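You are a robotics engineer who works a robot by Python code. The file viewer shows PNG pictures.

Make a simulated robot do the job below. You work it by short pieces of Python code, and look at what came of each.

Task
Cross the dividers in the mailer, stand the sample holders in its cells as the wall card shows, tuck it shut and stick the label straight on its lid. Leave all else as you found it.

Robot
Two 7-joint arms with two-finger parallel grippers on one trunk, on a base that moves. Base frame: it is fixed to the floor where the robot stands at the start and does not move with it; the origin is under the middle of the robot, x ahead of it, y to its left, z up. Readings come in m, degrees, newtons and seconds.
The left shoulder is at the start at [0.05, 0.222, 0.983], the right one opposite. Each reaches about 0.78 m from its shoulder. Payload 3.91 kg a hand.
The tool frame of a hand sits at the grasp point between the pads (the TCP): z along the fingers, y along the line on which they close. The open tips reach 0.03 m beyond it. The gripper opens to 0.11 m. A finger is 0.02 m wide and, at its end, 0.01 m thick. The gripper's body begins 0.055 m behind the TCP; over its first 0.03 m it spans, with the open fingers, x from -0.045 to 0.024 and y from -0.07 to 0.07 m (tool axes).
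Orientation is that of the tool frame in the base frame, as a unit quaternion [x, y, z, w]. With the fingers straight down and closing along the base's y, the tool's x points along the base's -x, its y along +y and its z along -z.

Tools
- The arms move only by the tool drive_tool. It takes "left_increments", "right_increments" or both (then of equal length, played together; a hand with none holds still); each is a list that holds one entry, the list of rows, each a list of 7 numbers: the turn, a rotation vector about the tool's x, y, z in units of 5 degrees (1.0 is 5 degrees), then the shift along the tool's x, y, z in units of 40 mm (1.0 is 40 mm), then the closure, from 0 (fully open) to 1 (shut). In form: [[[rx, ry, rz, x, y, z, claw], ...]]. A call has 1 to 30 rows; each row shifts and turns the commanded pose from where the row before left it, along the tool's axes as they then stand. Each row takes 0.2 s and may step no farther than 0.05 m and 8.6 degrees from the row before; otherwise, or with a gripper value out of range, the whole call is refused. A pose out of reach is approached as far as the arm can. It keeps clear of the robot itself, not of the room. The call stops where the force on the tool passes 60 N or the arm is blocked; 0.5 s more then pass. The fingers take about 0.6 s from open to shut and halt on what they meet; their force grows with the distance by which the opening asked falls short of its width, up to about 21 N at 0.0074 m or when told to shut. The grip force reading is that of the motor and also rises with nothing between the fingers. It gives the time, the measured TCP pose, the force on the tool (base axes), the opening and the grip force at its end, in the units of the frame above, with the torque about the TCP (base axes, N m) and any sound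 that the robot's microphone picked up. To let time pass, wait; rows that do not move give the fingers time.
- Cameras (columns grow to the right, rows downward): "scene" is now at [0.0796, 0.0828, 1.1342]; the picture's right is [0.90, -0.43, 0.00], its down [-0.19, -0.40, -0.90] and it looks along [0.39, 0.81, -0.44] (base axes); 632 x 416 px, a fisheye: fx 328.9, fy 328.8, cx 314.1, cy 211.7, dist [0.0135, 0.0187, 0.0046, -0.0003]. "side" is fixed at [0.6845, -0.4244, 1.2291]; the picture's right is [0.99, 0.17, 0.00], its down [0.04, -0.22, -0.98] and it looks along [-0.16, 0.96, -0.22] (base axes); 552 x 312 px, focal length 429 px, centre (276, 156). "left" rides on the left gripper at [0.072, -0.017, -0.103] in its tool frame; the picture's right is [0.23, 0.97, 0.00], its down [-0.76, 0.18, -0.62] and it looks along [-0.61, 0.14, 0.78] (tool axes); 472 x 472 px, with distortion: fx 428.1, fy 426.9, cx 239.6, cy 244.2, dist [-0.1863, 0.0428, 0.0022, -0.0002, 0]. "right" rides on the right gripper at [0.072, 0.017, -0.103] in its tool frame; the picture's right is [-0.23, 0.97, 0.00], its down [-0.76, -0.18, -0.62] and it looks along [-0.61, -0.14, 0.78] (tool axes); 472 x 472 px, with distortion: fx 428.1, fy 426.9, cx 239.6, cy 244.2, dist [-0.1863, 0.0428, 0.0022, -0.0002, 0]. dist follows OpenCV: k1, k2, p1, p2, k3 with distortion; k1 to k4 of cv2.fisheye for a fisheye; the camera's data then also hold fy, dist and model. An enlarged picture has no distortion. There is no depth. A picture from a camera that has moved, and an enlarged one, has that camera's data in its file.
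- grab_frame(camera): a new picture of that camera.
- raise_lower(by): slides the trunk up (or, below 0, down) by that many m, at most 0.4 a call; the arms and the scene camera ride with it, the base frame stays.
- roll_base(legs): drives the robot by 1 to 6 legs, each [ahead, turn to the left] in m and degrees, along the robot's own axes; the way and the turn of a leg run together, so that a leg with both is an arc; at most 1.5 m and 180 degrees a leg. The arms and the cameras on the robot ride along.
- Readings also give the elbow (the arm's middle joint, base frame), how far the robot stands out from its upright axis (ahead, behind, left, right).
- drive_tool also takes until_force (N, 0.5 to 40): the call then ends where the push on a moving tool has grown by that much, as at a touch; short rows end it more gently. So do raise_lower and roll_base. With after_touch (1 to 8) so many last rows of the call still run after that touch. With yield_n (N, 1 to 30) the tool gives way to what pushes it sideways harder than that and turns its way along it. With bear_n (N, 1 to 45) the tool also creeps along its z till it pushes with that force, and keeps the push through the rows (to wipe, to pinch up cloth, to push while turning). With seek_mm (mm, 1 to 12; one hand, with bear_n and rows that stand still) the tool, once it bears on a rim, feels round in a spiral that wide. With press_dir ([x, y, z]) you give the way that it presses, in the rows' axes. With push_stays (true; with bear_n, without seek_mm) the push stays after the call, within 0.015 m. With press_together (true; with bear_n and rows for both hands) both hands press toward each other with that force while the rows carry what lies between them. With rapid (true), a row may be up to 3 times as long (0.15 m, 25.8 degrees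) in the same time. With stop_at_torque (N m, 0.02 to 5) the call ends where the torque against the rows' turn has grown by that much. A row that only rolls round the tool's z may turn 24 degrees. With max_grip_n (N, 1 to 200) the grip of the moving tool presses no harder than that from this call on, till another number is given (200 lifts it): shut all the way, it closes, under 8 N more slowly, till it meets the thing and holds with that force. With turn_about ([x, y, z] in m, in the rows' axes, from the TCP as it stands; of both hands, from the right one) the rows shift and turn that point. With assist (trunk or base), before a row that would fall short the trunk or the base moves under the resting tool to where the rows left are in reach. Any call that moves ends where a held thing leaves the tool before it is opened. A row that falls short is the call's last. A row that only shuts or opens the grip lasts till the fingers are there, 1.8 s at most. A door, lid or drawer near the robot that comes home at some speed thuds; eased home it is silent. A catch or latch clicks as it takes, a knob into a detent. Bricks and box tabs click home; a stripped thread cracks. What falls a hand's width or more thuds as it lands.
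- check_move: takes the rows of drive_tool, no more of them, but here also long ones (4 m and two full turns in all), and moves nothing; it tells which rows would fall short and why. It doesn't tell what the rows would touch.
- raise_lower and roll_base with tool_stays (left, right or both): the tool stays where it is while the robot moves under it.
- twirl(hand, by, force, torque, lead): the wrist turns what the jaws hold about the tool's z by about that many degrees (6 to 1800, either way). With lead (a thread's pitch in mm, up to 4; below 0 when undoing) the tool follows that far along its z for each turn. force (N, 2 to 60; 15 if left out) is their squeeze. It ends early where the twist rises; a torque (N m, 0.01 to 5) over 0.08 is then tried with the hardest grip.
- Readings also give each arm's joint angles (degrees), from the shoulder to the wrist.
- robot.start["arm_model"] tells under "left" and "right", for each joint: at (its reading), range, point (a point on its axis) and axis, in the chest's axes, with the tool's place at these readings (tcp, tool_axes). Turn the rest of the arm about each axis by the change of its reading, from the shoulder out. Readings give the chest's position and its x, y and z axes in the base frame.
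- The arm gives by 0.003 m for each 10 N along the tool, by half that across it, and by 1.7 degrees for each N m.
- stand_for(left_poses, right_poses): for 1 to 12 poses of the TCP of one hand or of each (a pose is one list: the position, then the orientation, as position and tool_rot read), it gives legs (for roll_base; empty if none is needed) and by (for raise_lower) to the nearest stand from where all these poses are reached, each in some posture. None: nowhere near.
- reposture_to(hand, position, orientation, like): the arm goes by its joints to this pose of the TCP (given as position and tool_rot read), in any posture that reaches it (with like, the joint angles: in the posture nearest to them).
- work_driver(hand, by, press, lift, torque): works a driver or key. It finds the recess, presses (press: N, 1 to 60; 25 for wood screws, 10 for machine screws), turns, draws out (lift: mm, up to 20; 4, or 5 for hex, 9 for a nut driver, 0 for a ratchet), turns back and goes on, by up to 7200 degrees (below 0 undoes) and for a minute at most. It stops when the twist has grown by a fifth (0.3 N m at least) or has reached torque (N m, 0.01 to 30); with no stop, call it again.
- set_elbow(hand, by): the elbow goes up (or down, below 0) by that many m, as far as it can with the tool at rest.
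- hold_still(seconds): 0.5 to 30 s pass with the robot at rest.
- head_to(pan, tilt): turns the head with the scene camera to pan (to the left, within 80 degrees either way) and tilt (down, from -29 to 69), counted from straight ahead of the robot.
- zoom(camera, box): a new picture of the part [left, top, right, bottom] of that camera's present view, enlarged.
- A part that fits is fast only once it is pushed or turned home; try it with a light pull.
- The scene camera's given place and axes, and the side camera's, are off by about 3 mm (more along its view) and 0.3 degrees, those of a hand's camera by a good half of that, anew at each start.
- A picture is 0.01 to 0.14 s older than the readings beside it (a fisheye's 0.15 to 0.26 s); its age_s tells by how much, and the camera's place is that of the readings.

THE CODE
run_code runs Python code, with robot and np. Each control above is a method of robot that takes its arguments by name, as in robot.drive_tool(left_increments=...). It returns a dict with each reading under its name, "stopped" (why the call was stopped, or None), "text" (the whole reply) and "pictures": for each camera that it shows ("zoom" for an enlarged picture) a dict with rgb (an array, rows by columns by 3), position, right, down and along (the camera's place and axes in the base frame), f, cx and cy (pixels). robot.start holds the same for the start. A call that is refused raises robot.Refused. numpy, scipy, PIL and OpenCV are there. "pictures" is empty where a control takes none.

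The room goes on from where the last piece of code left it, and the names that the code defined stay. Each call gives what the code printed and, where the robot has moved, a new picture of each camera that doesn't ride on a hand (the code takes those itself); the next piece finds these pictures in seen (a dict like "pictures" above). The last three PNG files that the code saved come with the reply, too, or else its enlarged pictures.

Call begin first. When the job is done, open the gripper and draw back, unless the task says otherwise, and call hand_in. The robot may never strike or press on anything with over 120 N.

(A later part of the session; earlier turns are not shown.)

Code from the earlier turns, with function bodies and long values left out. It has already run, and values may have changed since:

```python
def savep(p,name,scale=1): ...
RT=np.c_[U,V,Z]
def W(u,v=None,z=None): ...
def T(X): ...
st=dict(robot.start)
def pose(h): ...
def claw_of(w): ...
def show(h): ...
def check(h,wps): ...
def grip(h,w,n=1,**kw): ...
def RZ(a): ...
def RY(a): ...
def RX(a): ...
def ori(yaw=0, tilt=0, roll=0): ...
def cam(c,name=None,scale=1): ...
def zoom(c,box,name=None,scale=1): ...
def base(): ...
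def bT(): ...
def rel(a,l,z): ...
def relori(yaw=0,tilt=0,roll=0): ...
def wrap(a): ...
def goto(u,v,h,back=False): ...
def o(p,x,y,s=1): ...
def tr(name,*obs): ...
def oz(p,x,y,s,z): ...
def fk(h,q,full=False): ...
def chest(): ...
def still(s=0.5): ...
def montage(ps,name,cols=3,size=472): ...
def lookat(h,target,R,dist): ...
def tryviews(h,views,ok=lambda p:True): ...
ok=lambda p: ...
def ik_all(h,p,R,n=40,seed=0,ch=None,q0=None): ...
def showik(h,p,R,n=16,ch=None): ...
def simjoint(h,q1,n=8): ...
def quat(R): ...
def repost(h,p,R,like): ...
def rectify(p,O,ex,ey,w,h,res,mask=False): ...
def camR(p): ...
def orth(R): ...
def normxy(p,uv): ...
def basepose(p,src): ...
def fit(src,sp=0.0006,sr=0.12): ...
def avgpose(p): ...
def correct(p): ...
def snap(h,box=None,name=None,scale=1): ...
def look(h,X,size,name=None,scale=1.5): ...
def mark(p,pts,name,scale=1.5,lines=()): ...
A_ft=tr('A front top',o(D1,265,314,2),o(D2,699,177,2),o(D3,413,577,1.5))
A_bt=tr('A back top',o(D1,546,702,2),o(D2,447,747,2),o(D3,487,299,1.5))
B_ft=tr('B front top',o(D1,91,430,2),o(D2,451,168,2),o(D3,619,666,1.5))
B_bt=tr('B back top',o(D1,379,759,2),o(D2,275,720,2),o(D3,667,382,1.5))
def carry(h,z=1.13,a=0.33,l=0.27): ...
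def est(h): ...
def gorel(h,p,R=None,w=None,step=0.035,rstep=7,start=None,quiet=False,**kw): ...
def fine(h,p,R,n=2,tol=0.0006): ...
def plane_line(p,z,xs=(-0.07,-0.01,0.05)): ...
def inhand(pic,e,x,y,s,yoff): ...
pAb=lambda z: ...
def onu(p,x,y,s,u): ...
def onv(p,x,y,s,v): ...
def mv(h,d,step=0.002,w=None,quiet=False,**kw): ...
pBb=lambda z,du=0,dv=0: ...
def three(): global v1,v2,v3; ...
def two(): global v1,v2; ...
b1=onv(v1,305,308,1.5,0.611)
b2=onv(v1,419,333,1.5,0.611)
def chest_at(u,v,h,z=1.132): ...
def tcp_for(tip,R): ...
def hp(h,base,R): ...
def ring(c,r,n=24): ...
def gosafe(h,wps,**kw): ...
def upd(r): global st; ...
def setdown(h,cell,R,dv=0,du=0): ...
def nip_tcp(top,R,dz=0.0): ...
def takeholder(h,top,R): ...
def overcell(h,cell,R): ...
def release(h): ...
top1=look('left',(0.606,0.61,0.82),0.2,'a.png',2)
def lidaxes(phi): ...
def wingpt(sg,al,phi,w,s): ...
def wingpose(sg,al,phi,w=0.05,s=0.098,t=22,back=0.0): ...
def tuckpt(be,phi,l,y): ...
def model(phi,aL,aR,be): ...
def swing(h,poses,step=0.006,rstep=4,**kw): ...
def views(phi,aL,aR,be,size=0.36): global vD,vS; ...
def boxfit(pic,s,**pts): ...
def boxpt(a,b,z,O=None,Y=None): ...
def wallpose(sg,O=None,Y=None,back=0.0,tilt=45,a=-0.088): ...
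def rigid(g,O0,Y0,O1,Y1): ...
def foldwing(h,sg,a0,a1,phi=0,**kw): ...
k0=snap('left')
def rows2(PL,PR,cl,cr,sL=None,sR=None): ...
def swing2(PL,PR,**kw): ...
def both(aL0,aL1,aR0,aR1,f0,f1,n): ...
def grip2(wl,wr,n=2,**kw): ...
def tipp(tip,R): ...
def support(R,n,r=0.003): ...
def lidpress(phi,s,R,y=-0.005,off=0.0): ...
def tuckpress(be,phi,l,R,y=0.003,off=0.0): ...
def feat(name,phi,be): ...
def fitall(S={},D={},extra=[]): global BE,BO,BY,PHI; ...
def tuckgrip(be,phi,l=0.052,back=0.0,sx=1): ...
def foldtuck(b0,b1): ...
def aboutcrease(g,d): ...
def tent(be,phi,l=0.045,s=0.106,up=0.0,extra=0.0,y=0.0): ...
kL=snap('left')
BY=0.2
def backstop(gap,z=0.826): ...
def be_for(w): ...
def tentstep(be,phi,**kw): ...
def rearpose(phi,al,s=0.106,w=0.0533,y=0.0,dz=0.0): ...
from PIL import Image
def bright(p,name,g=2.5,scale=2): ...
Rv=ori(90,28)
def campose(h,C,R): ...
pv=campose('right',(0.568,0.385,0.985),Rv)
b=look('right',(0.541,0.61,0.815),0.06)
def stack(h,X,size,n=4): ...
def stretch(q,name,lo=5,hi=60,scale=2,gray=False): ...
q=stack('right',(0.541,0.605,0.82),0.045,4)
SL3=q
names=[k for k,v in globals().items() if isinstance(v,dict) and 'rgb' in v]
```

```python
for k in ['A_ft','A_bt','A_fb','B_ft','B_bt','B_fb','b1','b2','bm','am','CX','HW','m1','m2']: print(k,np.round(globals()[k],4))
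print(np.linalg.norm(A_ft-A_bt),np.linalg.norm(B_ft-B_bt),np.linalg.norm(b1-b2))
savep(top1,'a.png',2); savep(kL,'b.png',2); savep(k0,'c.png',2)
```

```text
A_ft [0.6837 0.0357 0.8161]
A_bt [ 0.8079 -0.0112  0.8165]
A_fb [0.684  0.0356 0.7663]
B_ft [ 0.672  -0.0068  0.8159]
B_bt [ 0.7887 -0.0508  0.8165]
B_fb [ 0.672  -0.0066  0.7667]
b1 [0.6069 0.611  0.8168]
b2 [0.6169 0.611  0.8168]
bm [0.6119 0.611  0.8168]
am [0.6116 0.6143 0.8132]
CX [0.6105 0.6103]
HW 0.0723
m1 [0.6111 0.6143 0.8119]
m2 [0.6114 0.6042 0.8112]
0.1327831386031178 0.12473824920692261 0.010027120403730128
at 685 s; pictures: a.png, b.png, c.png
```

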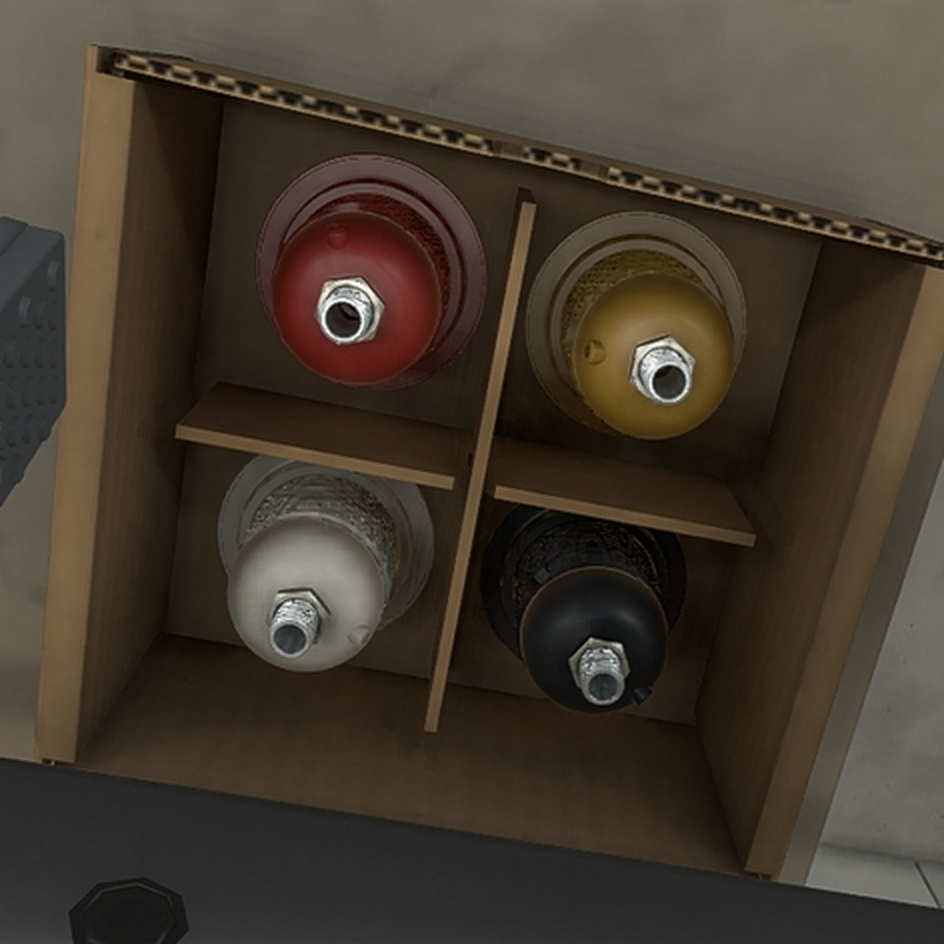

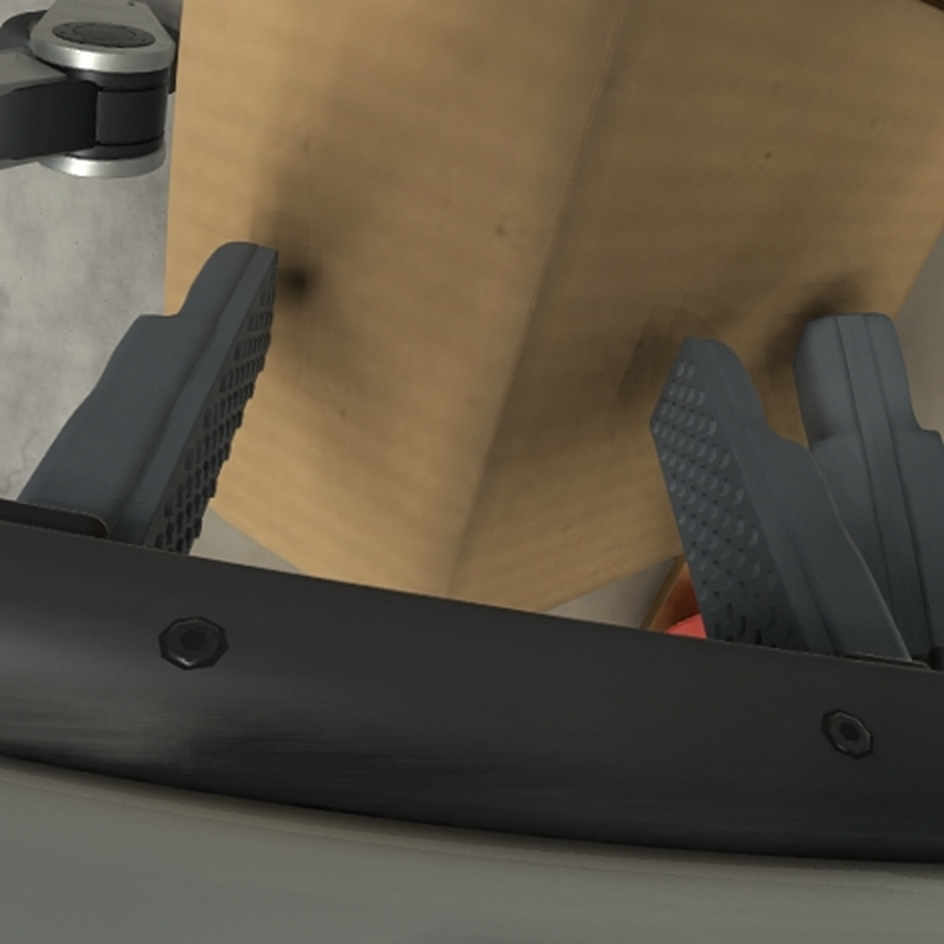

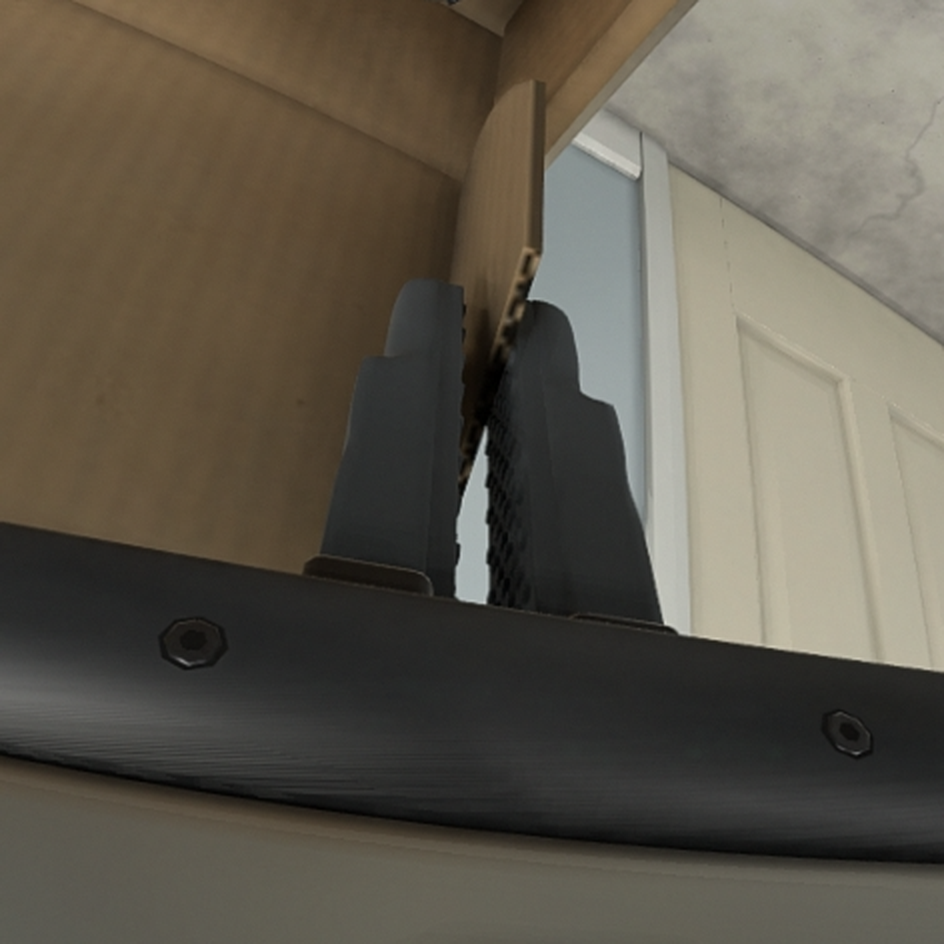

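```python
print('tuck tip inner edge',[oz(SL3,x,y,2,0.8135).round(4) for x,y in[(470,150),(476,400),(488,800)]])
print('wall top inner',[oz(SL3,x,y,2,0.844).round(4) for x,y in[(703,0),(692,400),(681,760)]])
print('wall top outer',[oz(SL3,x,y,2,0.844).round(4) for x,y in[(778,0),(758,400),(742,760)]])
print('wall bottom',[oz(SL3,x,y,2,0.7645).round(4) for x,y in[(382,435),(385,535)]])
print('div top',[oz(SL3,x,y,2,0.8135).round(4) for x,y in[(345,398),(474,372),(355,434),(476,408)]])
print('div end',[onv(SL3,x,y,2,0.6075).round(4) for x,y in[(405,0),(470,240)]],[onv(SL3,x,y,2,0.6075).round(4) for x,y in[(437,0),(467,110)]])
```

```text
tuck tip inner edge [array([0.5389, 0.5892, 0.8135]), array([0.5388, 0.6077, 0.8135]), array([0.5385, 0.643 , 0.8135])]
wall top inner [array([0.5356, 0.5468, 0.844 ]), array([0.5354, 0.5704, 0.844 ]), array([0.5353, 0.5964, 0.844 ])]
wall top outer [array([0.5328, 0.5478, 0.844 ]), array([0.5327, 0.5714, 0.844 ]), array([0.5325, 0.5974, 0.844 ])]
wall bottom [array([0.5362, 0.674 , 0.7645]), array([0.5362, 0.6845, 0.7645])]
div top [array([0.5452, 0.6053, 0.8135]), array([0.5389, 0.6055, 0.8135]), array([0.5448, 0.6083, 0.8135]), array([0.5388, 0.6083, 0.8135])]
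div end [array([0.5376, 0.6075, 0.7882]), array([0.5373, 0.6075, 0.804 ])] [array([0.536 , 0.6075, 0.7886]), array([0.5359, 0.6075, 0.796 ])]
at 685 s; pictures: none, as the robot has not moved
```

```python
BO=np.array([0.6805,0.6103,0.845])
# right hand a bit away
p,R=pose('right'); gosafe('right',[(p+W((-0.02,-0.08,0.02)),R)],step=0.03)
ps=[rearpose(70,0,w=0.051)+(claw_of(0.051),),rearpose(68,-4,w=0.062)+(claw_of(0.062),),rearpose(66,-8,w=0.074)+(claw_of(0.074),),rearpose(64,-12,w=0.086)+(claw_of(0.086),)]
print(check('left',ps)); r=swing('left',ps,step=0.004)
ps=[rearpose(ph,-12,w=0.086) for ph in (60,56,52,48)]
r=swing('left',ps,step=0.004)
views(48,90,90,78)
```

```text
right T [0.5663 0.4156 0.9479] zT [ 0.002  0.479 -0.878] yT [-1.     0.003 -0.   ] w 0.1099 gf 0.0 F(T) [-0.5  0.7 -1. ] q [ 106.   60. -114.  108.  118.  -59.  -52.]
every row is in reach
left T [0.5488 0.6102 0.9304] zT [-0.205  0.01  -0.979] yT [ 0.979  0.005 -0.205] w 0.0866 gf 0.1 F(T) [0.6 0.2 0.2] q [  81.   14.  -81.   89.   92. -100.  -14.]
   F [-0.21  0.03 -0.44] Tq [-0.019  0.007  0.02 ]
left T [0.5667 0.6095 0.9543] zT [-0.215  0.    -0.977] yT [ 0.977  0.003 -0.215] w 0.0866 gf 0.1 F(T) [0.2 1.  0.8] q [  83.   13.  -79.   84.   94. -102.  -17.]
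   F [-0.28 -0.   -0.02] Tq [-0.006  0.013  0.01 ]
at 691 s; pictures: scene, side, a.png, b.png
```

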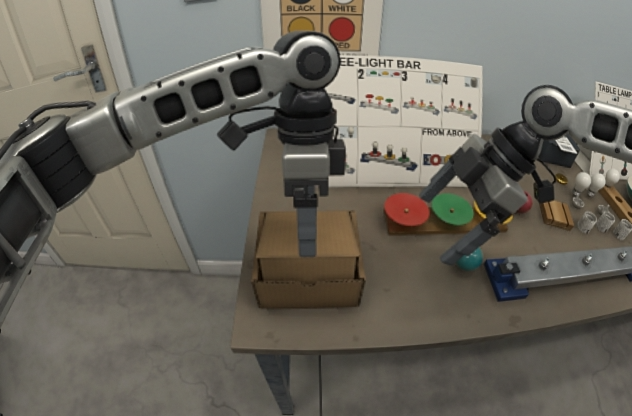

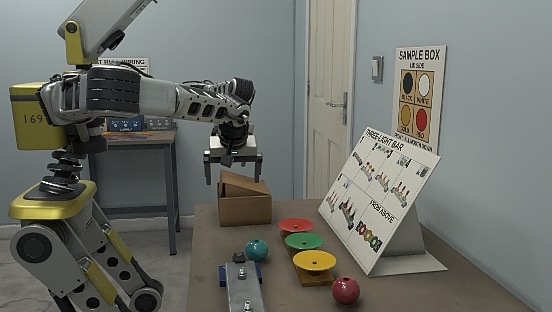

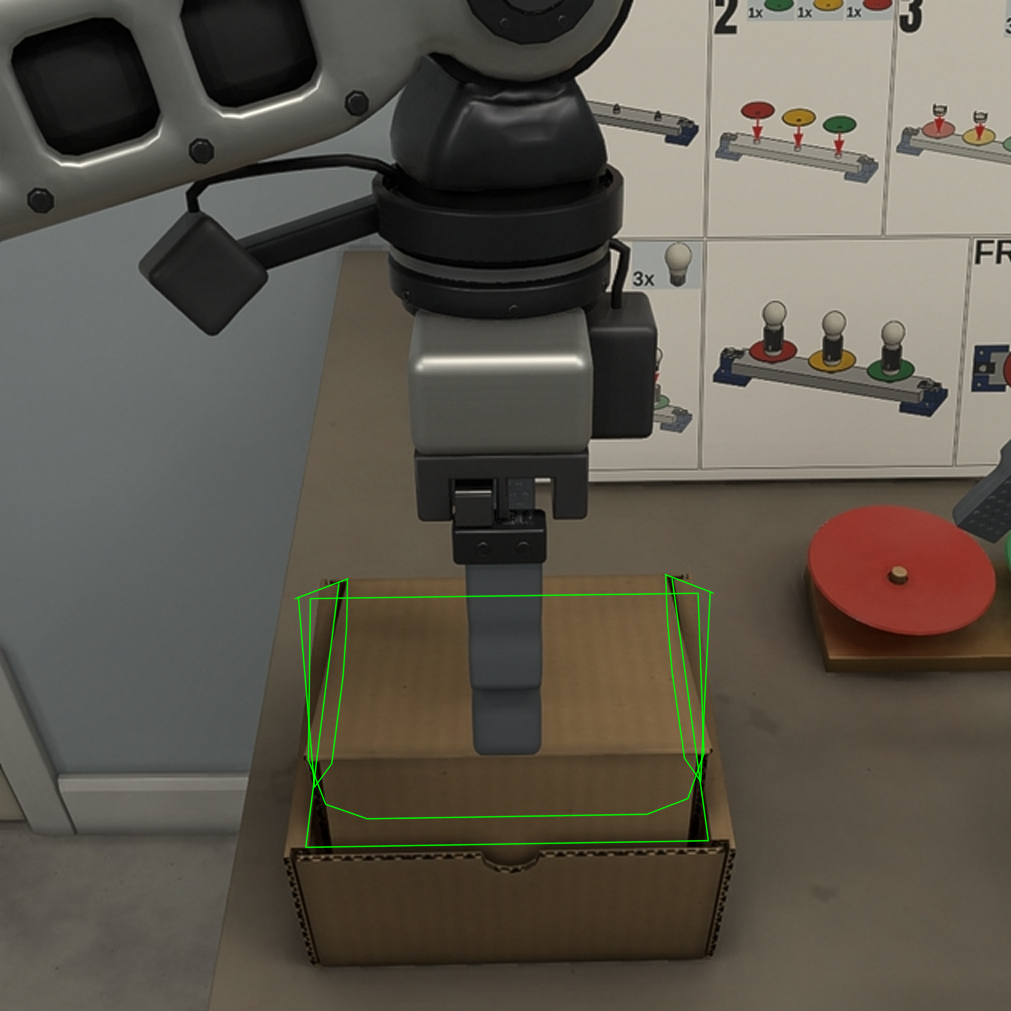

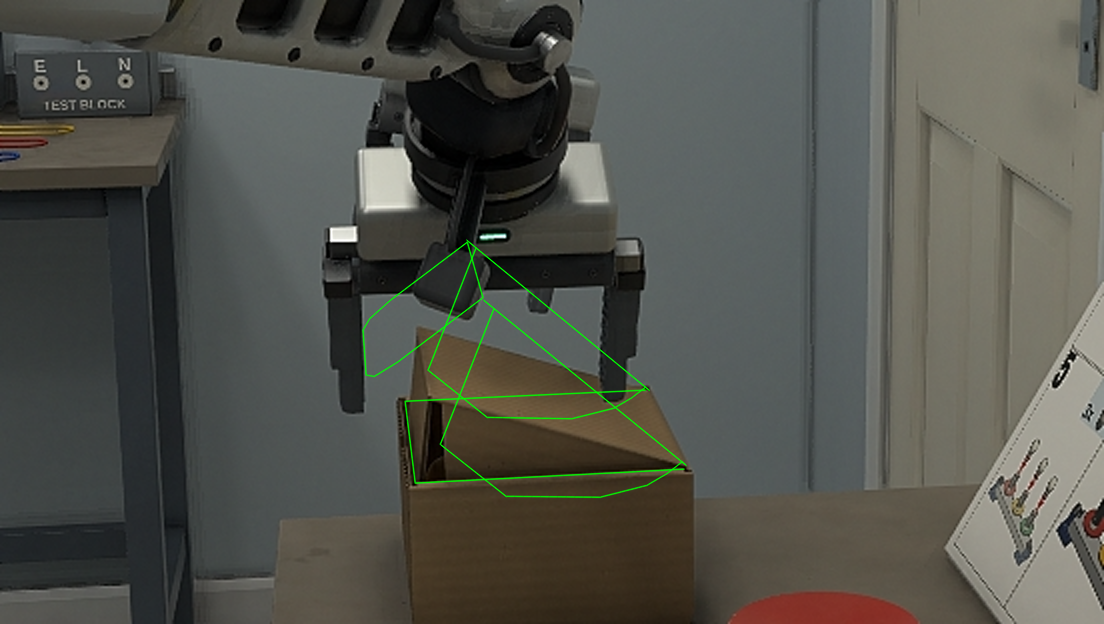

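```python
BO=np.array([0.6803,0.6103,0.845])
LL=0.028
p1=tent(100,72,l=LL,up=0.035,extra=0.014); p2=tent(100,72,l=LL,up=0.0,extra=0.014)
print(T(p1[0]),T(p2[0]),T(p2[1][:,2]),0.11*(1-p2[2]), [round(0.11*(1-tent(b,72,l=LL)[2]),4) for b in (100,104,108,112)])
gosafe('left',[p1],step=0.015,rstep=6)
r=swing('left',[tent(100,72,l=LL,up=0.001,extra=0.014)],step=0.006,until_force=4)
p,R=pose('right'); gosafe('right',[(p+W((0.0,-0.12,0.08)),R)],step=0.03)
v2=look('side',(0.56,0.58,0.87),0.25); mark(v2,[],'c.png',2,model(72,90,90,100))
```

```text
[0.5332 0.6098 0.929 ] [0.5479 0.6098 0.8972] [ 0.4191  0.0015 -0.9079] 0.05667238698244967 [0.0427, 0.0411, 0.0394, 0.0377]
left T [0.5349 0.6093 0.9308] zT [ 0.423 -0.01  -0.906] yT [0.906 0.01  0.423] w 0.0565 gf 0.1 F(T) [-0.   0.9 -0.5] q [ 83.  18. -91. 118.  58. -94.  11.]
left T [0.5468 0.6106 0.8982] zT [ 0.416  0.006 -0.91 ] yT [ 0.91  -0.     0.416] w 0.0565 gf 0.1 F(T) [ 0.4 -0.4  0. ] q [ 82.  17. -95. 115.  56. -91.   9.]
   F [-0.18 -0.    0.2 ] Tq [-0.009  0.003  0.01 ]
right T [0.5659 0.2951 1.0294] zT [ 0.001  0.477 -0.879] yT [-1.     0.003  0.   ] w 0.1099 gf 0.0 F(T) [ 0.6 -1.3  0.3] q [ 113.   72. -107.   98.  124.  -82.  -67.]
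at 697 s; pictures: scene, side, c.png
```

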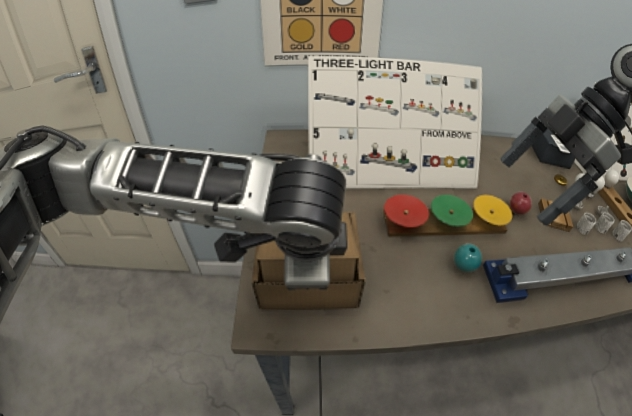

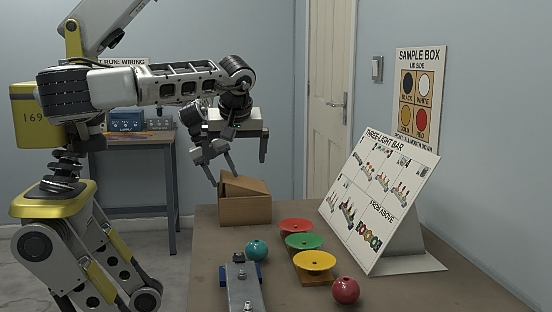

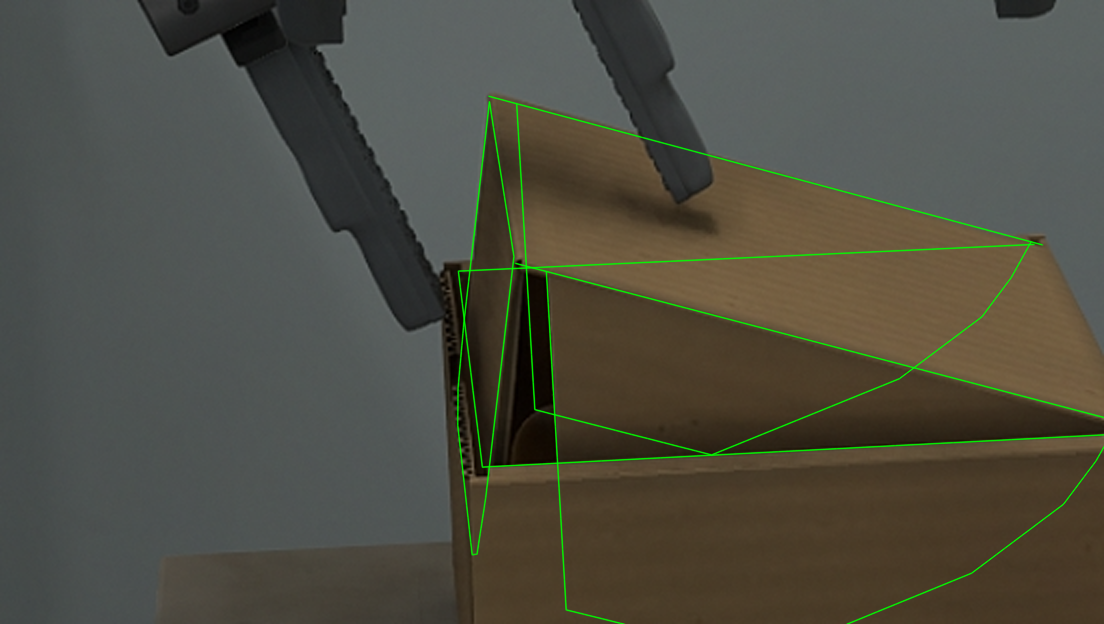

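```python
tentstep(100,72,l=LL,extra=0.005)
tentstep(107,71.5,l=LL)
for ph in (68,64): tentstep(107,ph,l=LL)
v2=look('side',(0.56,0.58,0.87),0.25); mark(v2,[],'c.png',2,model(64,90,90,107))
```

```text
be 100.0 phi 72.0 w 0.0475 gf 0.0 FL [-0.1  0.4  0.4] FR [-0.1  0.1 -0.2]
be 107.0 phi 71.5 w 0.0408 gf 1.8 FL [-1.5 -0.1  1. ] FR [-0.2  0.3 -0.1]
be 107.0 phi 68.0 w 0.0398 gf 1.4 FL [-1.   0.1  0.6] FR [ 0.3 -0.1 -0. ]
  >> stopped in row 2 (left hand): the held thing left the tool; the commanded pose is now the measured one
be 107.0 phi 64.0 w 0.0396 gf 0.1 FL [-0.4 -0.4  0. ] FR [-0.   0.1  0.1]
Traceback (most recent call last):
  File "code120", line 3, in <module>
    for ph in (68,64): tentstep(107,ph,l=LL)
                       ~~~~~~~~^^^^^^^^^^^^^
  File "code100", line 11, in tentstep
    if r['stopped'] or np.linalg.norm(st['left_mean force'])>9: raise RuntimeError('stop')
                                                                ^^^^^^^^^^^^^^^^^^^^^^^^^^
RuntimeError: stop
at 702 s; pictures: scene, side
```

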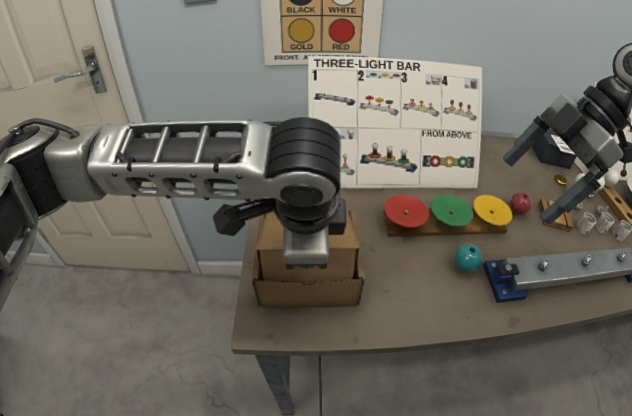

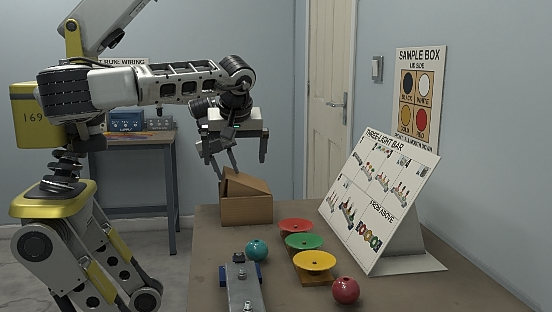

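```python
show('left'); views(65,90,90,104)
v2=look('side',(0.58,0.58,0.86),0.28); mark(v2,[],'c.png',2,model(65,90,90,104))
```

```text
left T [0.5572 0.6099 0.9142] zT [ 0.337  0.003 -0.942] yT [ 0.942 -0.002  0.337] w 0.0396 gf 0.1 F(T) [-0.2 -0.   1. ] q [ 83.  18. -92. 110.  63. -90.   4.]
at 702 s; pictures: a.png, b.png, c.png
```

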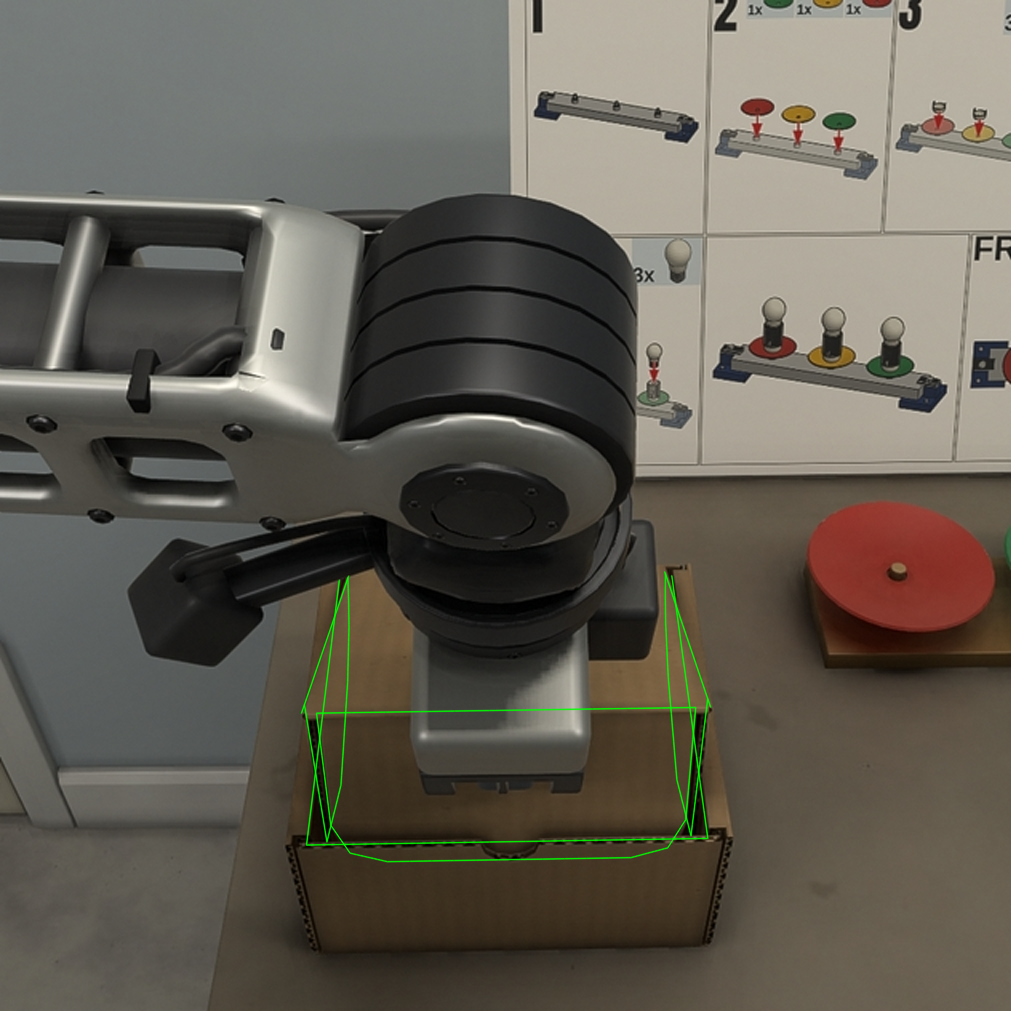

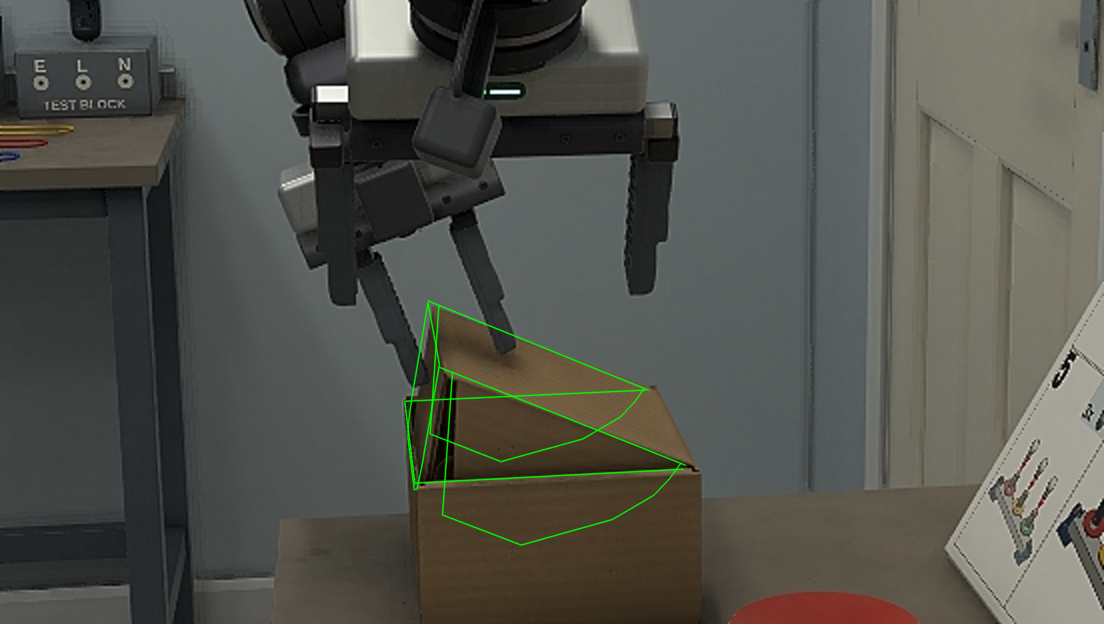

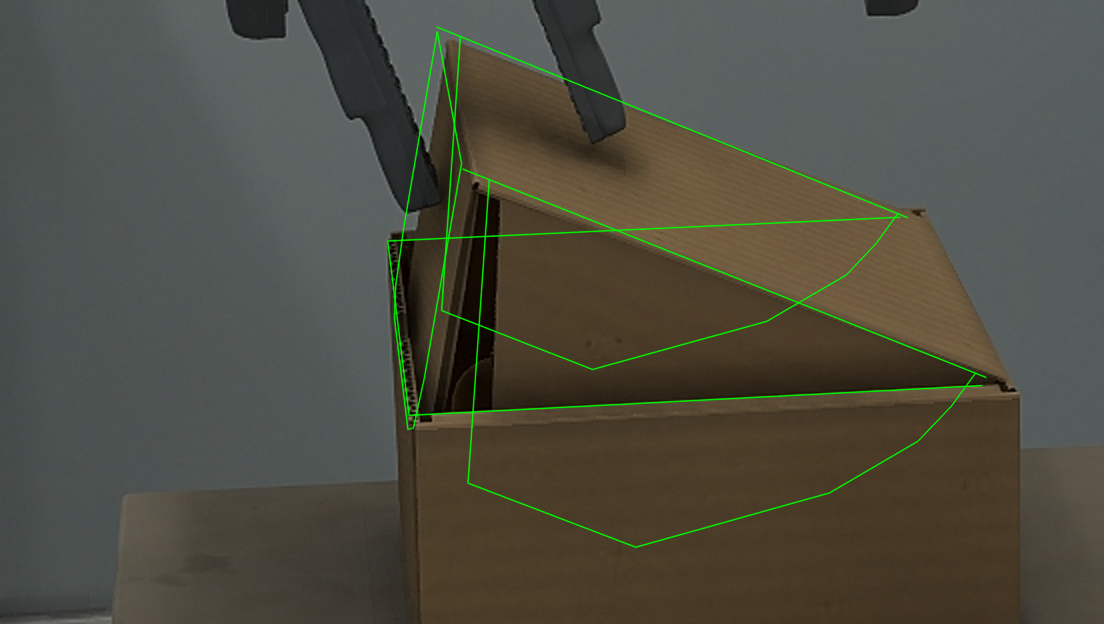

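```python
BO=np.array([0.6843,0.6103,0.845])
LL=0.04; SS=0.101
print([round(0.11*(1-tent(b,66,l=LL,s=SS)[2]),4) for b in (100,104,108,112,116)])
tentstep(104,66.5,l=0.03,s=0.104,extra=0.014,up=0.002)
tentstep(104,66.5,l=LL,s=SS,extra=0.006)
tentstep(108,66.5,l=LL,s=SS)
tentstep(114,66,l=LL,s=SS)
v2=look('side',(0.58,0.58,0.86),0.28); mark(v2,[],'c.png',2,model(66,90,90,112))
```

```text
[0.0533, 0.0511, 0.049, 0.0467, 0.0444]
be 104.0 phi 66.5 w 0.0574 gf 0.1 FL [ 0.1  0.1 -0.3] FR [ 0.3  0.3 -0.1]
be 104.0 phi 66.5 w 0.0574 gf 0.0 FL [0.4 0.2 0. ] FR [-0. -0.  0.]
be 108.0 phi 66.5 w 0.0486 gf 1.7 FL [-0.6 -0.5  0.7] FR [-0.4  0.  -0.1]
be 114.0 phi 66.0 w 0.0451 gf 0.1 FL [-0.8 -0.8  0.5] FR [-0.  -0.1  0.3]
at 707 s; pictures: scene, side, c.png
```

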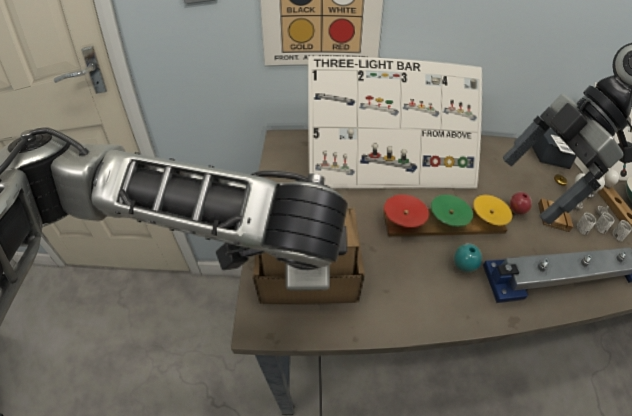

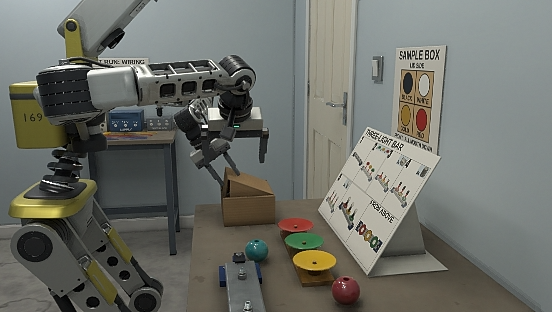

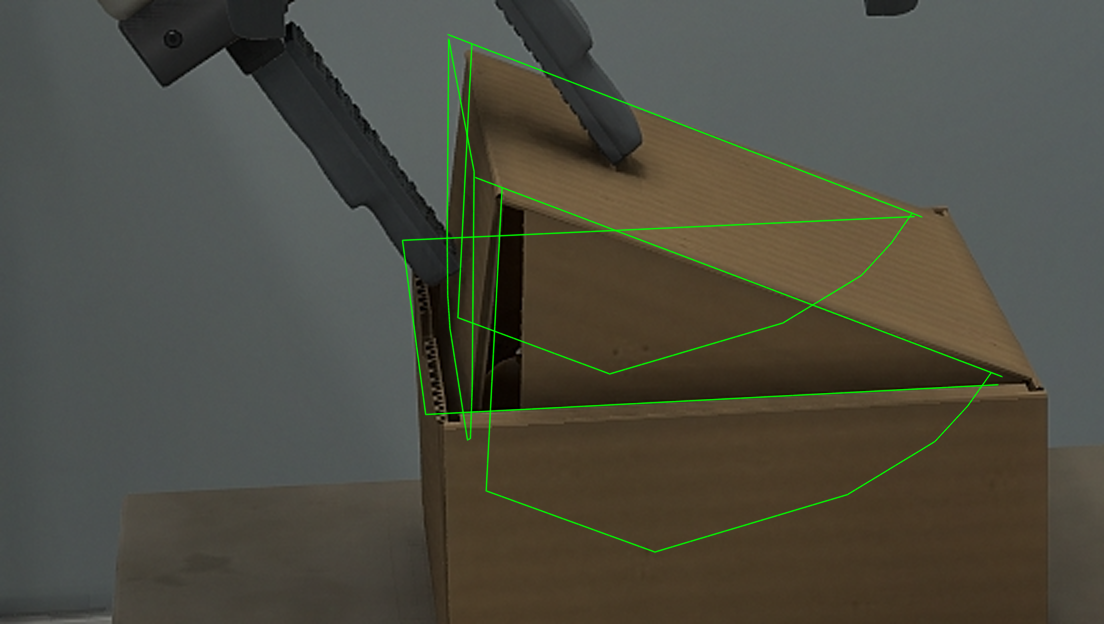

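```python
BO=np.array([0.6905,0.6103,0.845])
p,R=est('left')
r=swing('left',[(p+W((-0.006,0,0.004)),R,claw_of(0.062)),(p+W((-0.022,0,0.035)),R,claw_of(0.062))],step=0.006)
pb,Rb=backstop(0.008); print(T(pb))
wps=[(W((0.66,0.44,0.99)),ori(100,30),1.0),(pb+W((0.012,-0.06,0.10)),Rb),(pb+W((0.006,-0.005,0.03)),Rb),(pb,Rb)]
gosafe('right',wps[:3],step=0.03,rstep=6); r=swing('right',wps[3:],until_force=4)
vS=look('scene',(0.64,0.61,0.86),0.3,'a.png',1.6); v2=look('side',(0.62,0.58,0.86),0.34,'c.png',2)
```

```text
left T [0.5348 0.6093 0.9335] zT [ 0.544  0.008 -0.839] yT [0.839 0.002 0.544] w 0.062 gf 0.1 F(T) [ 0.4  0.9 -0.2] q [ 85.  16. -94. 121.  51. -97.  15.]
   F [-0.   -0.06  0.07] Tq [-0.015  0.048 -0.02 ]
[0.7175 0.5942 0.8449]
right T [0.7238 0.5893 0.8756] zT [-0.21   0.507 -0.836] yT [-0.923 -0.385 -0.002] w 0.0002 gf 16.1 F(T) [-0.  -0.9  0. ] q [ 81.  -4. -98.  16. 128. -83. -99.]
right T [0.7173 0.5926 0.8454] zT [-0.213  0.502 -0.838] yT [-0.92  -0.392 -0.001] w 0.0002 gf 16.2 F(T) [-0.7  0.2 -0.6] q [  77.  -10.  -91.    4.  121.  -85. -105.]
   F [ 0.11 -0.06 -0.35] Tq [0.003 0.009 0.03 ]
at 716 s; pictures: scene, side, a.png, c.png
```

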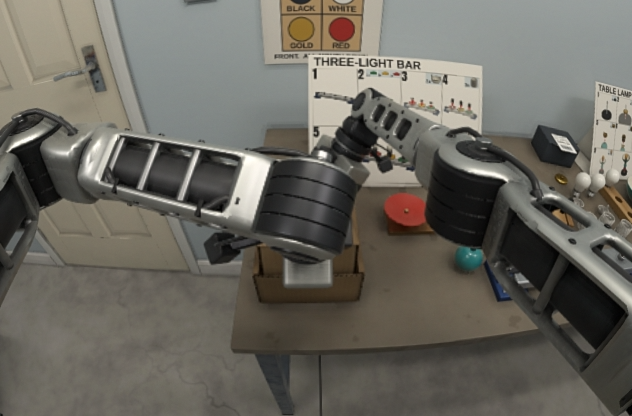

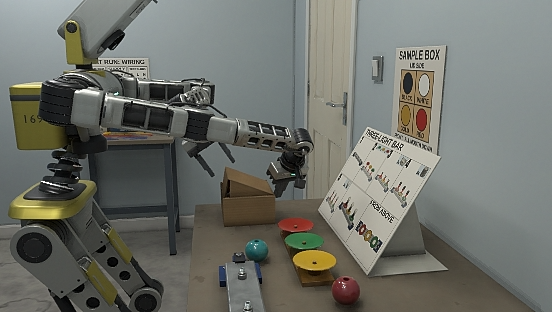

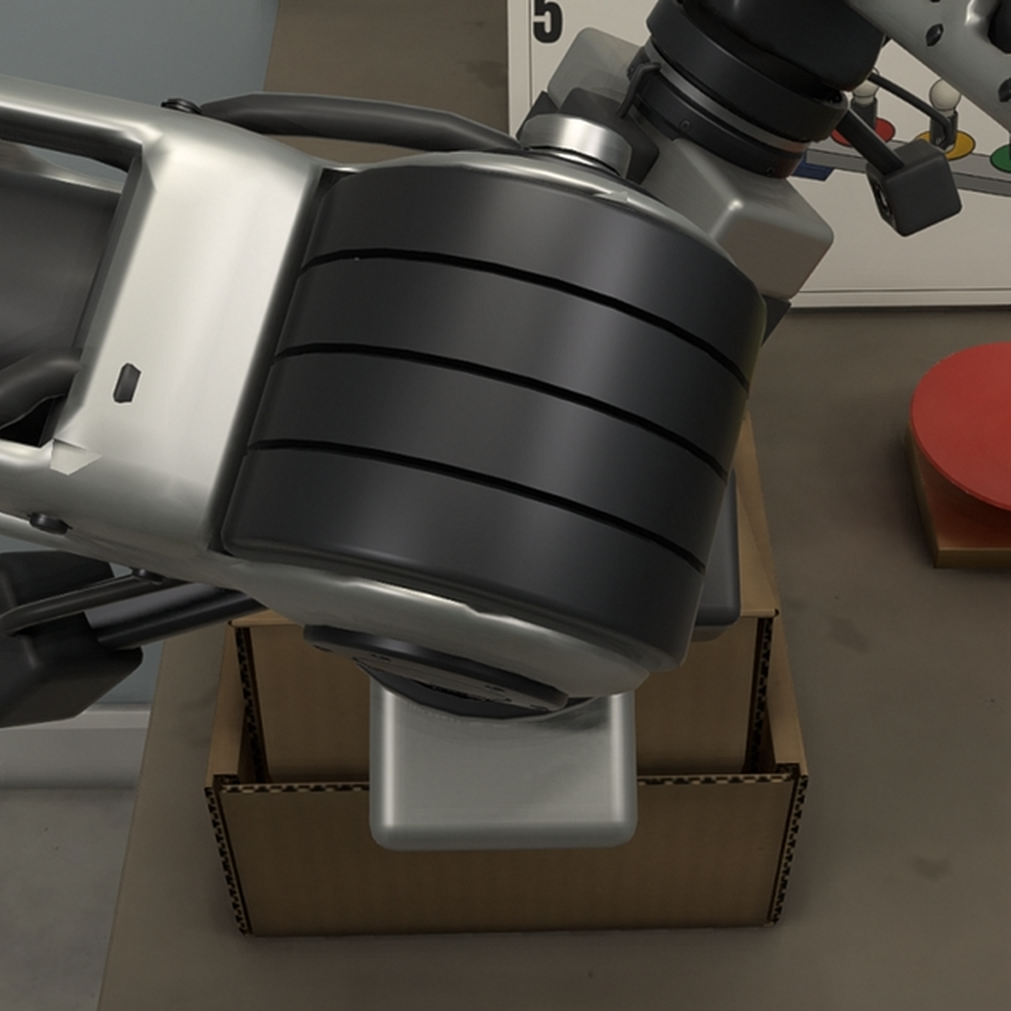

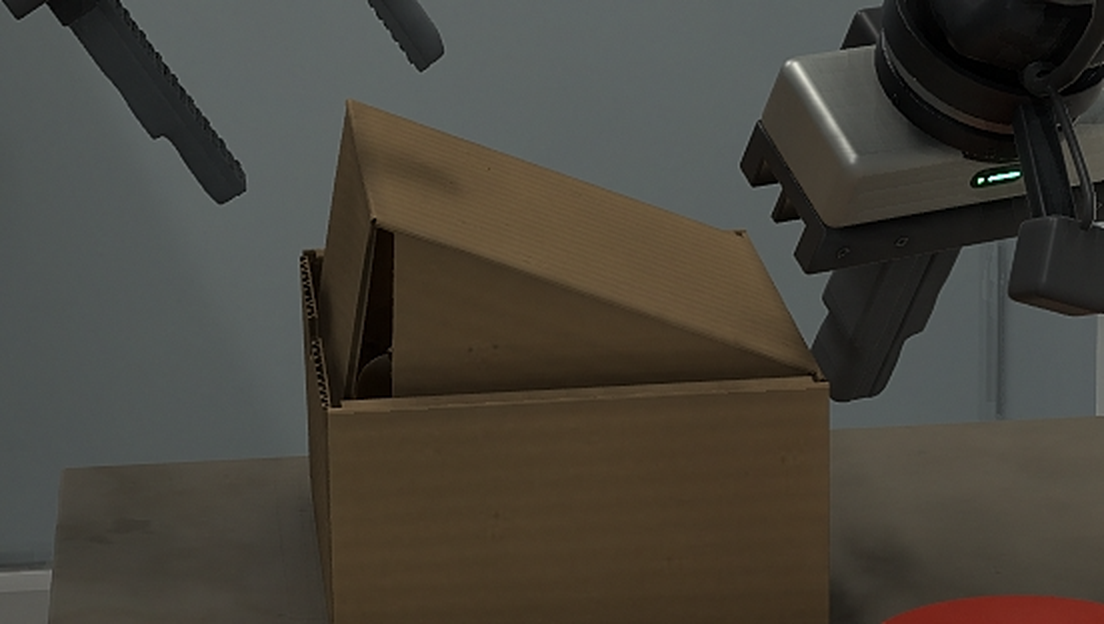

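```python
BO=np.array([0.683,0.6103,0.845])
r=swing('right',[backstop(0.0)],step=0.002,until_force=4)
def frontpose(be,phi,al,l=0.04,w=0.085,off=0.0,y=0.0):
    es,en,ev=lidaxes(phi); b=np.radians(be); n=np.sin(b)*es-np.cos(b)*en
    A=tuckpt(be,phi,l,y)+(0.0012+off)*n
    a=np.radians(al); yy=RZ(BY)@np.array([np.cos(a),0,np.sin(a)]); x=ev; z=np.cross(x,yy)
    R=RT@np.c_[x,yy,z]; return tipp(A+w/2*yy,R)+(claw_of(w),)
r=swing('left',[frontpose(102,68,35,l=0.03,off=0.012),frontpose(102,68,35,l=0.038,off=0.004)],step=0.006)
r=swing('left',[frontpose(108,68,35,l=0.038)],step=0.002,until_force=4); print(T(st['right_mean force']).round(1))
v2=look('side',(0.58,0.58,0.86),0.28); mark(v2,[],'c.png',2,model(68,90,90,108))
```

```text
right T [0.7026 0.597  0.8451] zT [-0.215  0.501 -0.838] yT [-0.919 -0.394  0.   ] w 0.0002 gf 16.2 F(T) [0.8 0.1 0.9] q [ 78.   4. -94.  32. 121. -76. -92.]
   F [0.2  0.1  0.04] Tq [0.003 0.009 0.01 ]
left T [0.5577 0.6094 0.909 ] zT [ 0.577  0.    -0.817] yT [0.817 0.004 0.577] w 0.0855 gf 0.3 F(T) [-0.   0.2 -0.6] q [ 84.  17. -98. 118.  46. -93.  14.]
   F [ 0.32  0.07 -0.23] Tq [ 0.012 -0.025 -0.03 ]
left T [0.5661 0.6092 0.9103] zT [ 0.572  0.001 -0.821] yT [0.821 0.003 0.572] w 0.0854 gf 0.5 F(T) [-2.2  0.   0.1] q [ 84.  17. -97. 116.  47. -92.  12.]
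   F [-1.67  0.28  0.04] Tq [0.032 0.063 0.04 ]
[ 1.  -0.6 -0.5]
at 723 s; pictures: scene, side, c.png
```

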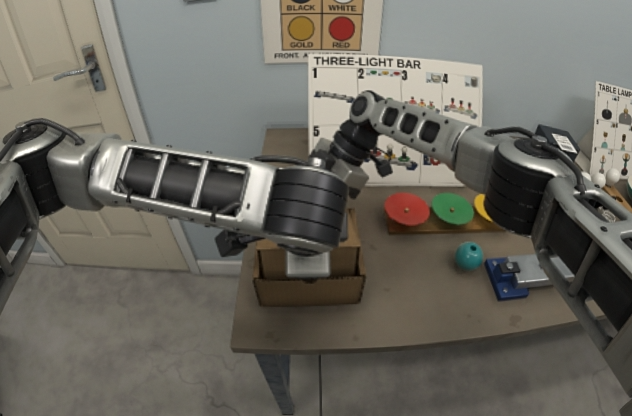

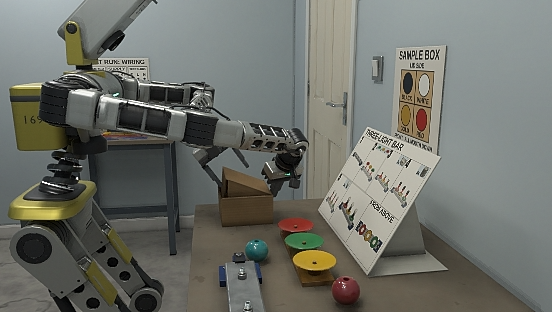

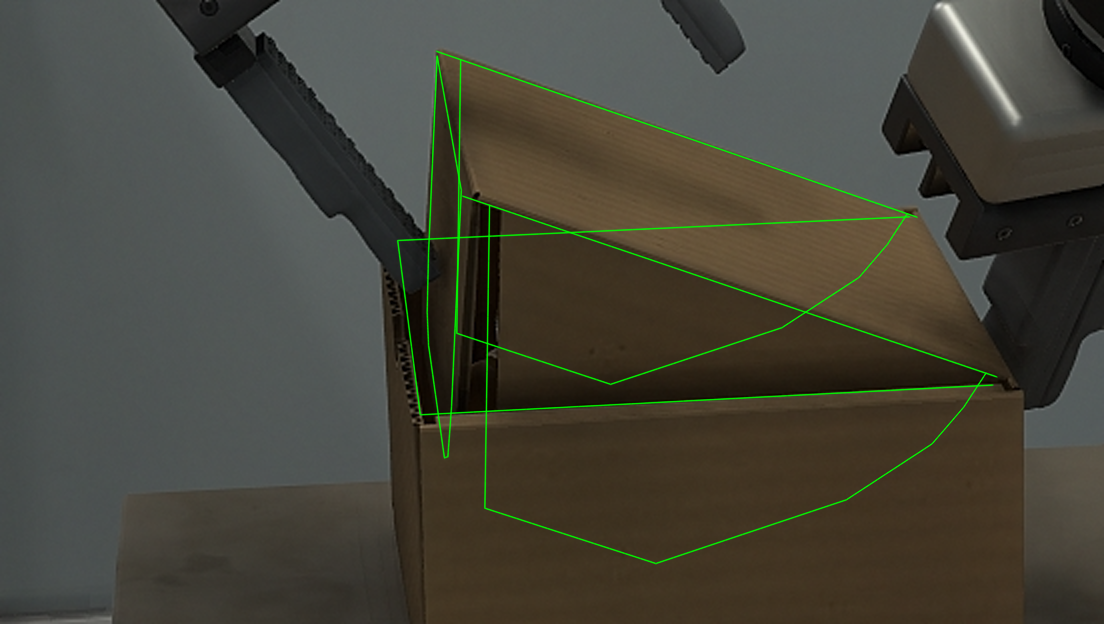

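```python
BY=1.2
for ph in (65,62,59,56,53):
    r=swing('left',[frontpose(108,ph,35-(68-ph)*0.6,l=0.038)],step=0.003); 
    if r['stopped'] or np.linalg.norm(st['left_mean force'])>5: break
v2=look('side',(0.58,0.58,0.88),0.3); mark(v2,[],'c.png',2,model(ph,90,90,108))
```

```text
left T [0.5675 0.6077 0.9153] zT [ 0.546  0.012 -0.837] yT [0.837 0.016 0.547] w 0.0853 gf 0.0 F(T) [-1.7 -0.6  1.2] q [ 84.  16. -96. 115.  49. -92.  12.]
   F [-1.28  0.39  0.43] Tq [0.013 0.038 0.   ]
left T [0.5709 0.6074 0.9223] zT [ 0.52   0.014 -0.854] yT [0.854 0.014 0.521] w 0.0854 gf 0.2 F(T) [-2.1  0.2  0.2] q [ 85.  16. -94. 114.  52. -92.  10.]
   F [-1.88 -0.47  0.35] Tq [-0.021  0.092 -0.01 ]
left T [0.5745 0.6059 0.9285] zT [ 0.493  0.011 -0.87 ] yT [0.87  0.023 0.493] w 0.0853 gf 1.0 F(T) [-1.2  0.6  0.5] q [ 85.  17. -93. 112.  55. -92.   8.]
   F [-1.23 -0.29  0.55] Tq [0.023 0.066 0.01 ]
left T [0.5785 0.6074 0.9333] zT [ 0.467  0.01  -0.884] yT [0.884 0.022 0.467] w 0.0855 gf 0.3 F(T) [-1.5  0.9  1.6] q [ 86.  17. -92. 111.  58. -92.   6.]
   F [-1.34  0.34  0.95] Tq [0.026 0.044 0.   ]
left T [0.582  0.6079 0.9395] zT [ 0.439  0.005 -0.898] yT [0.898 0.013 0.439] w 0.0855 gf 0.4 F(T) [-1.4 -0.5 -0.1] q [ 86.  17. -90. 110.  60. -92.   4.]
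   F [-1.55 -0.27  0.87] Tq [-0.002  0.085  0.01 ]
at 730 s; pictures: scene, side, c.png
```

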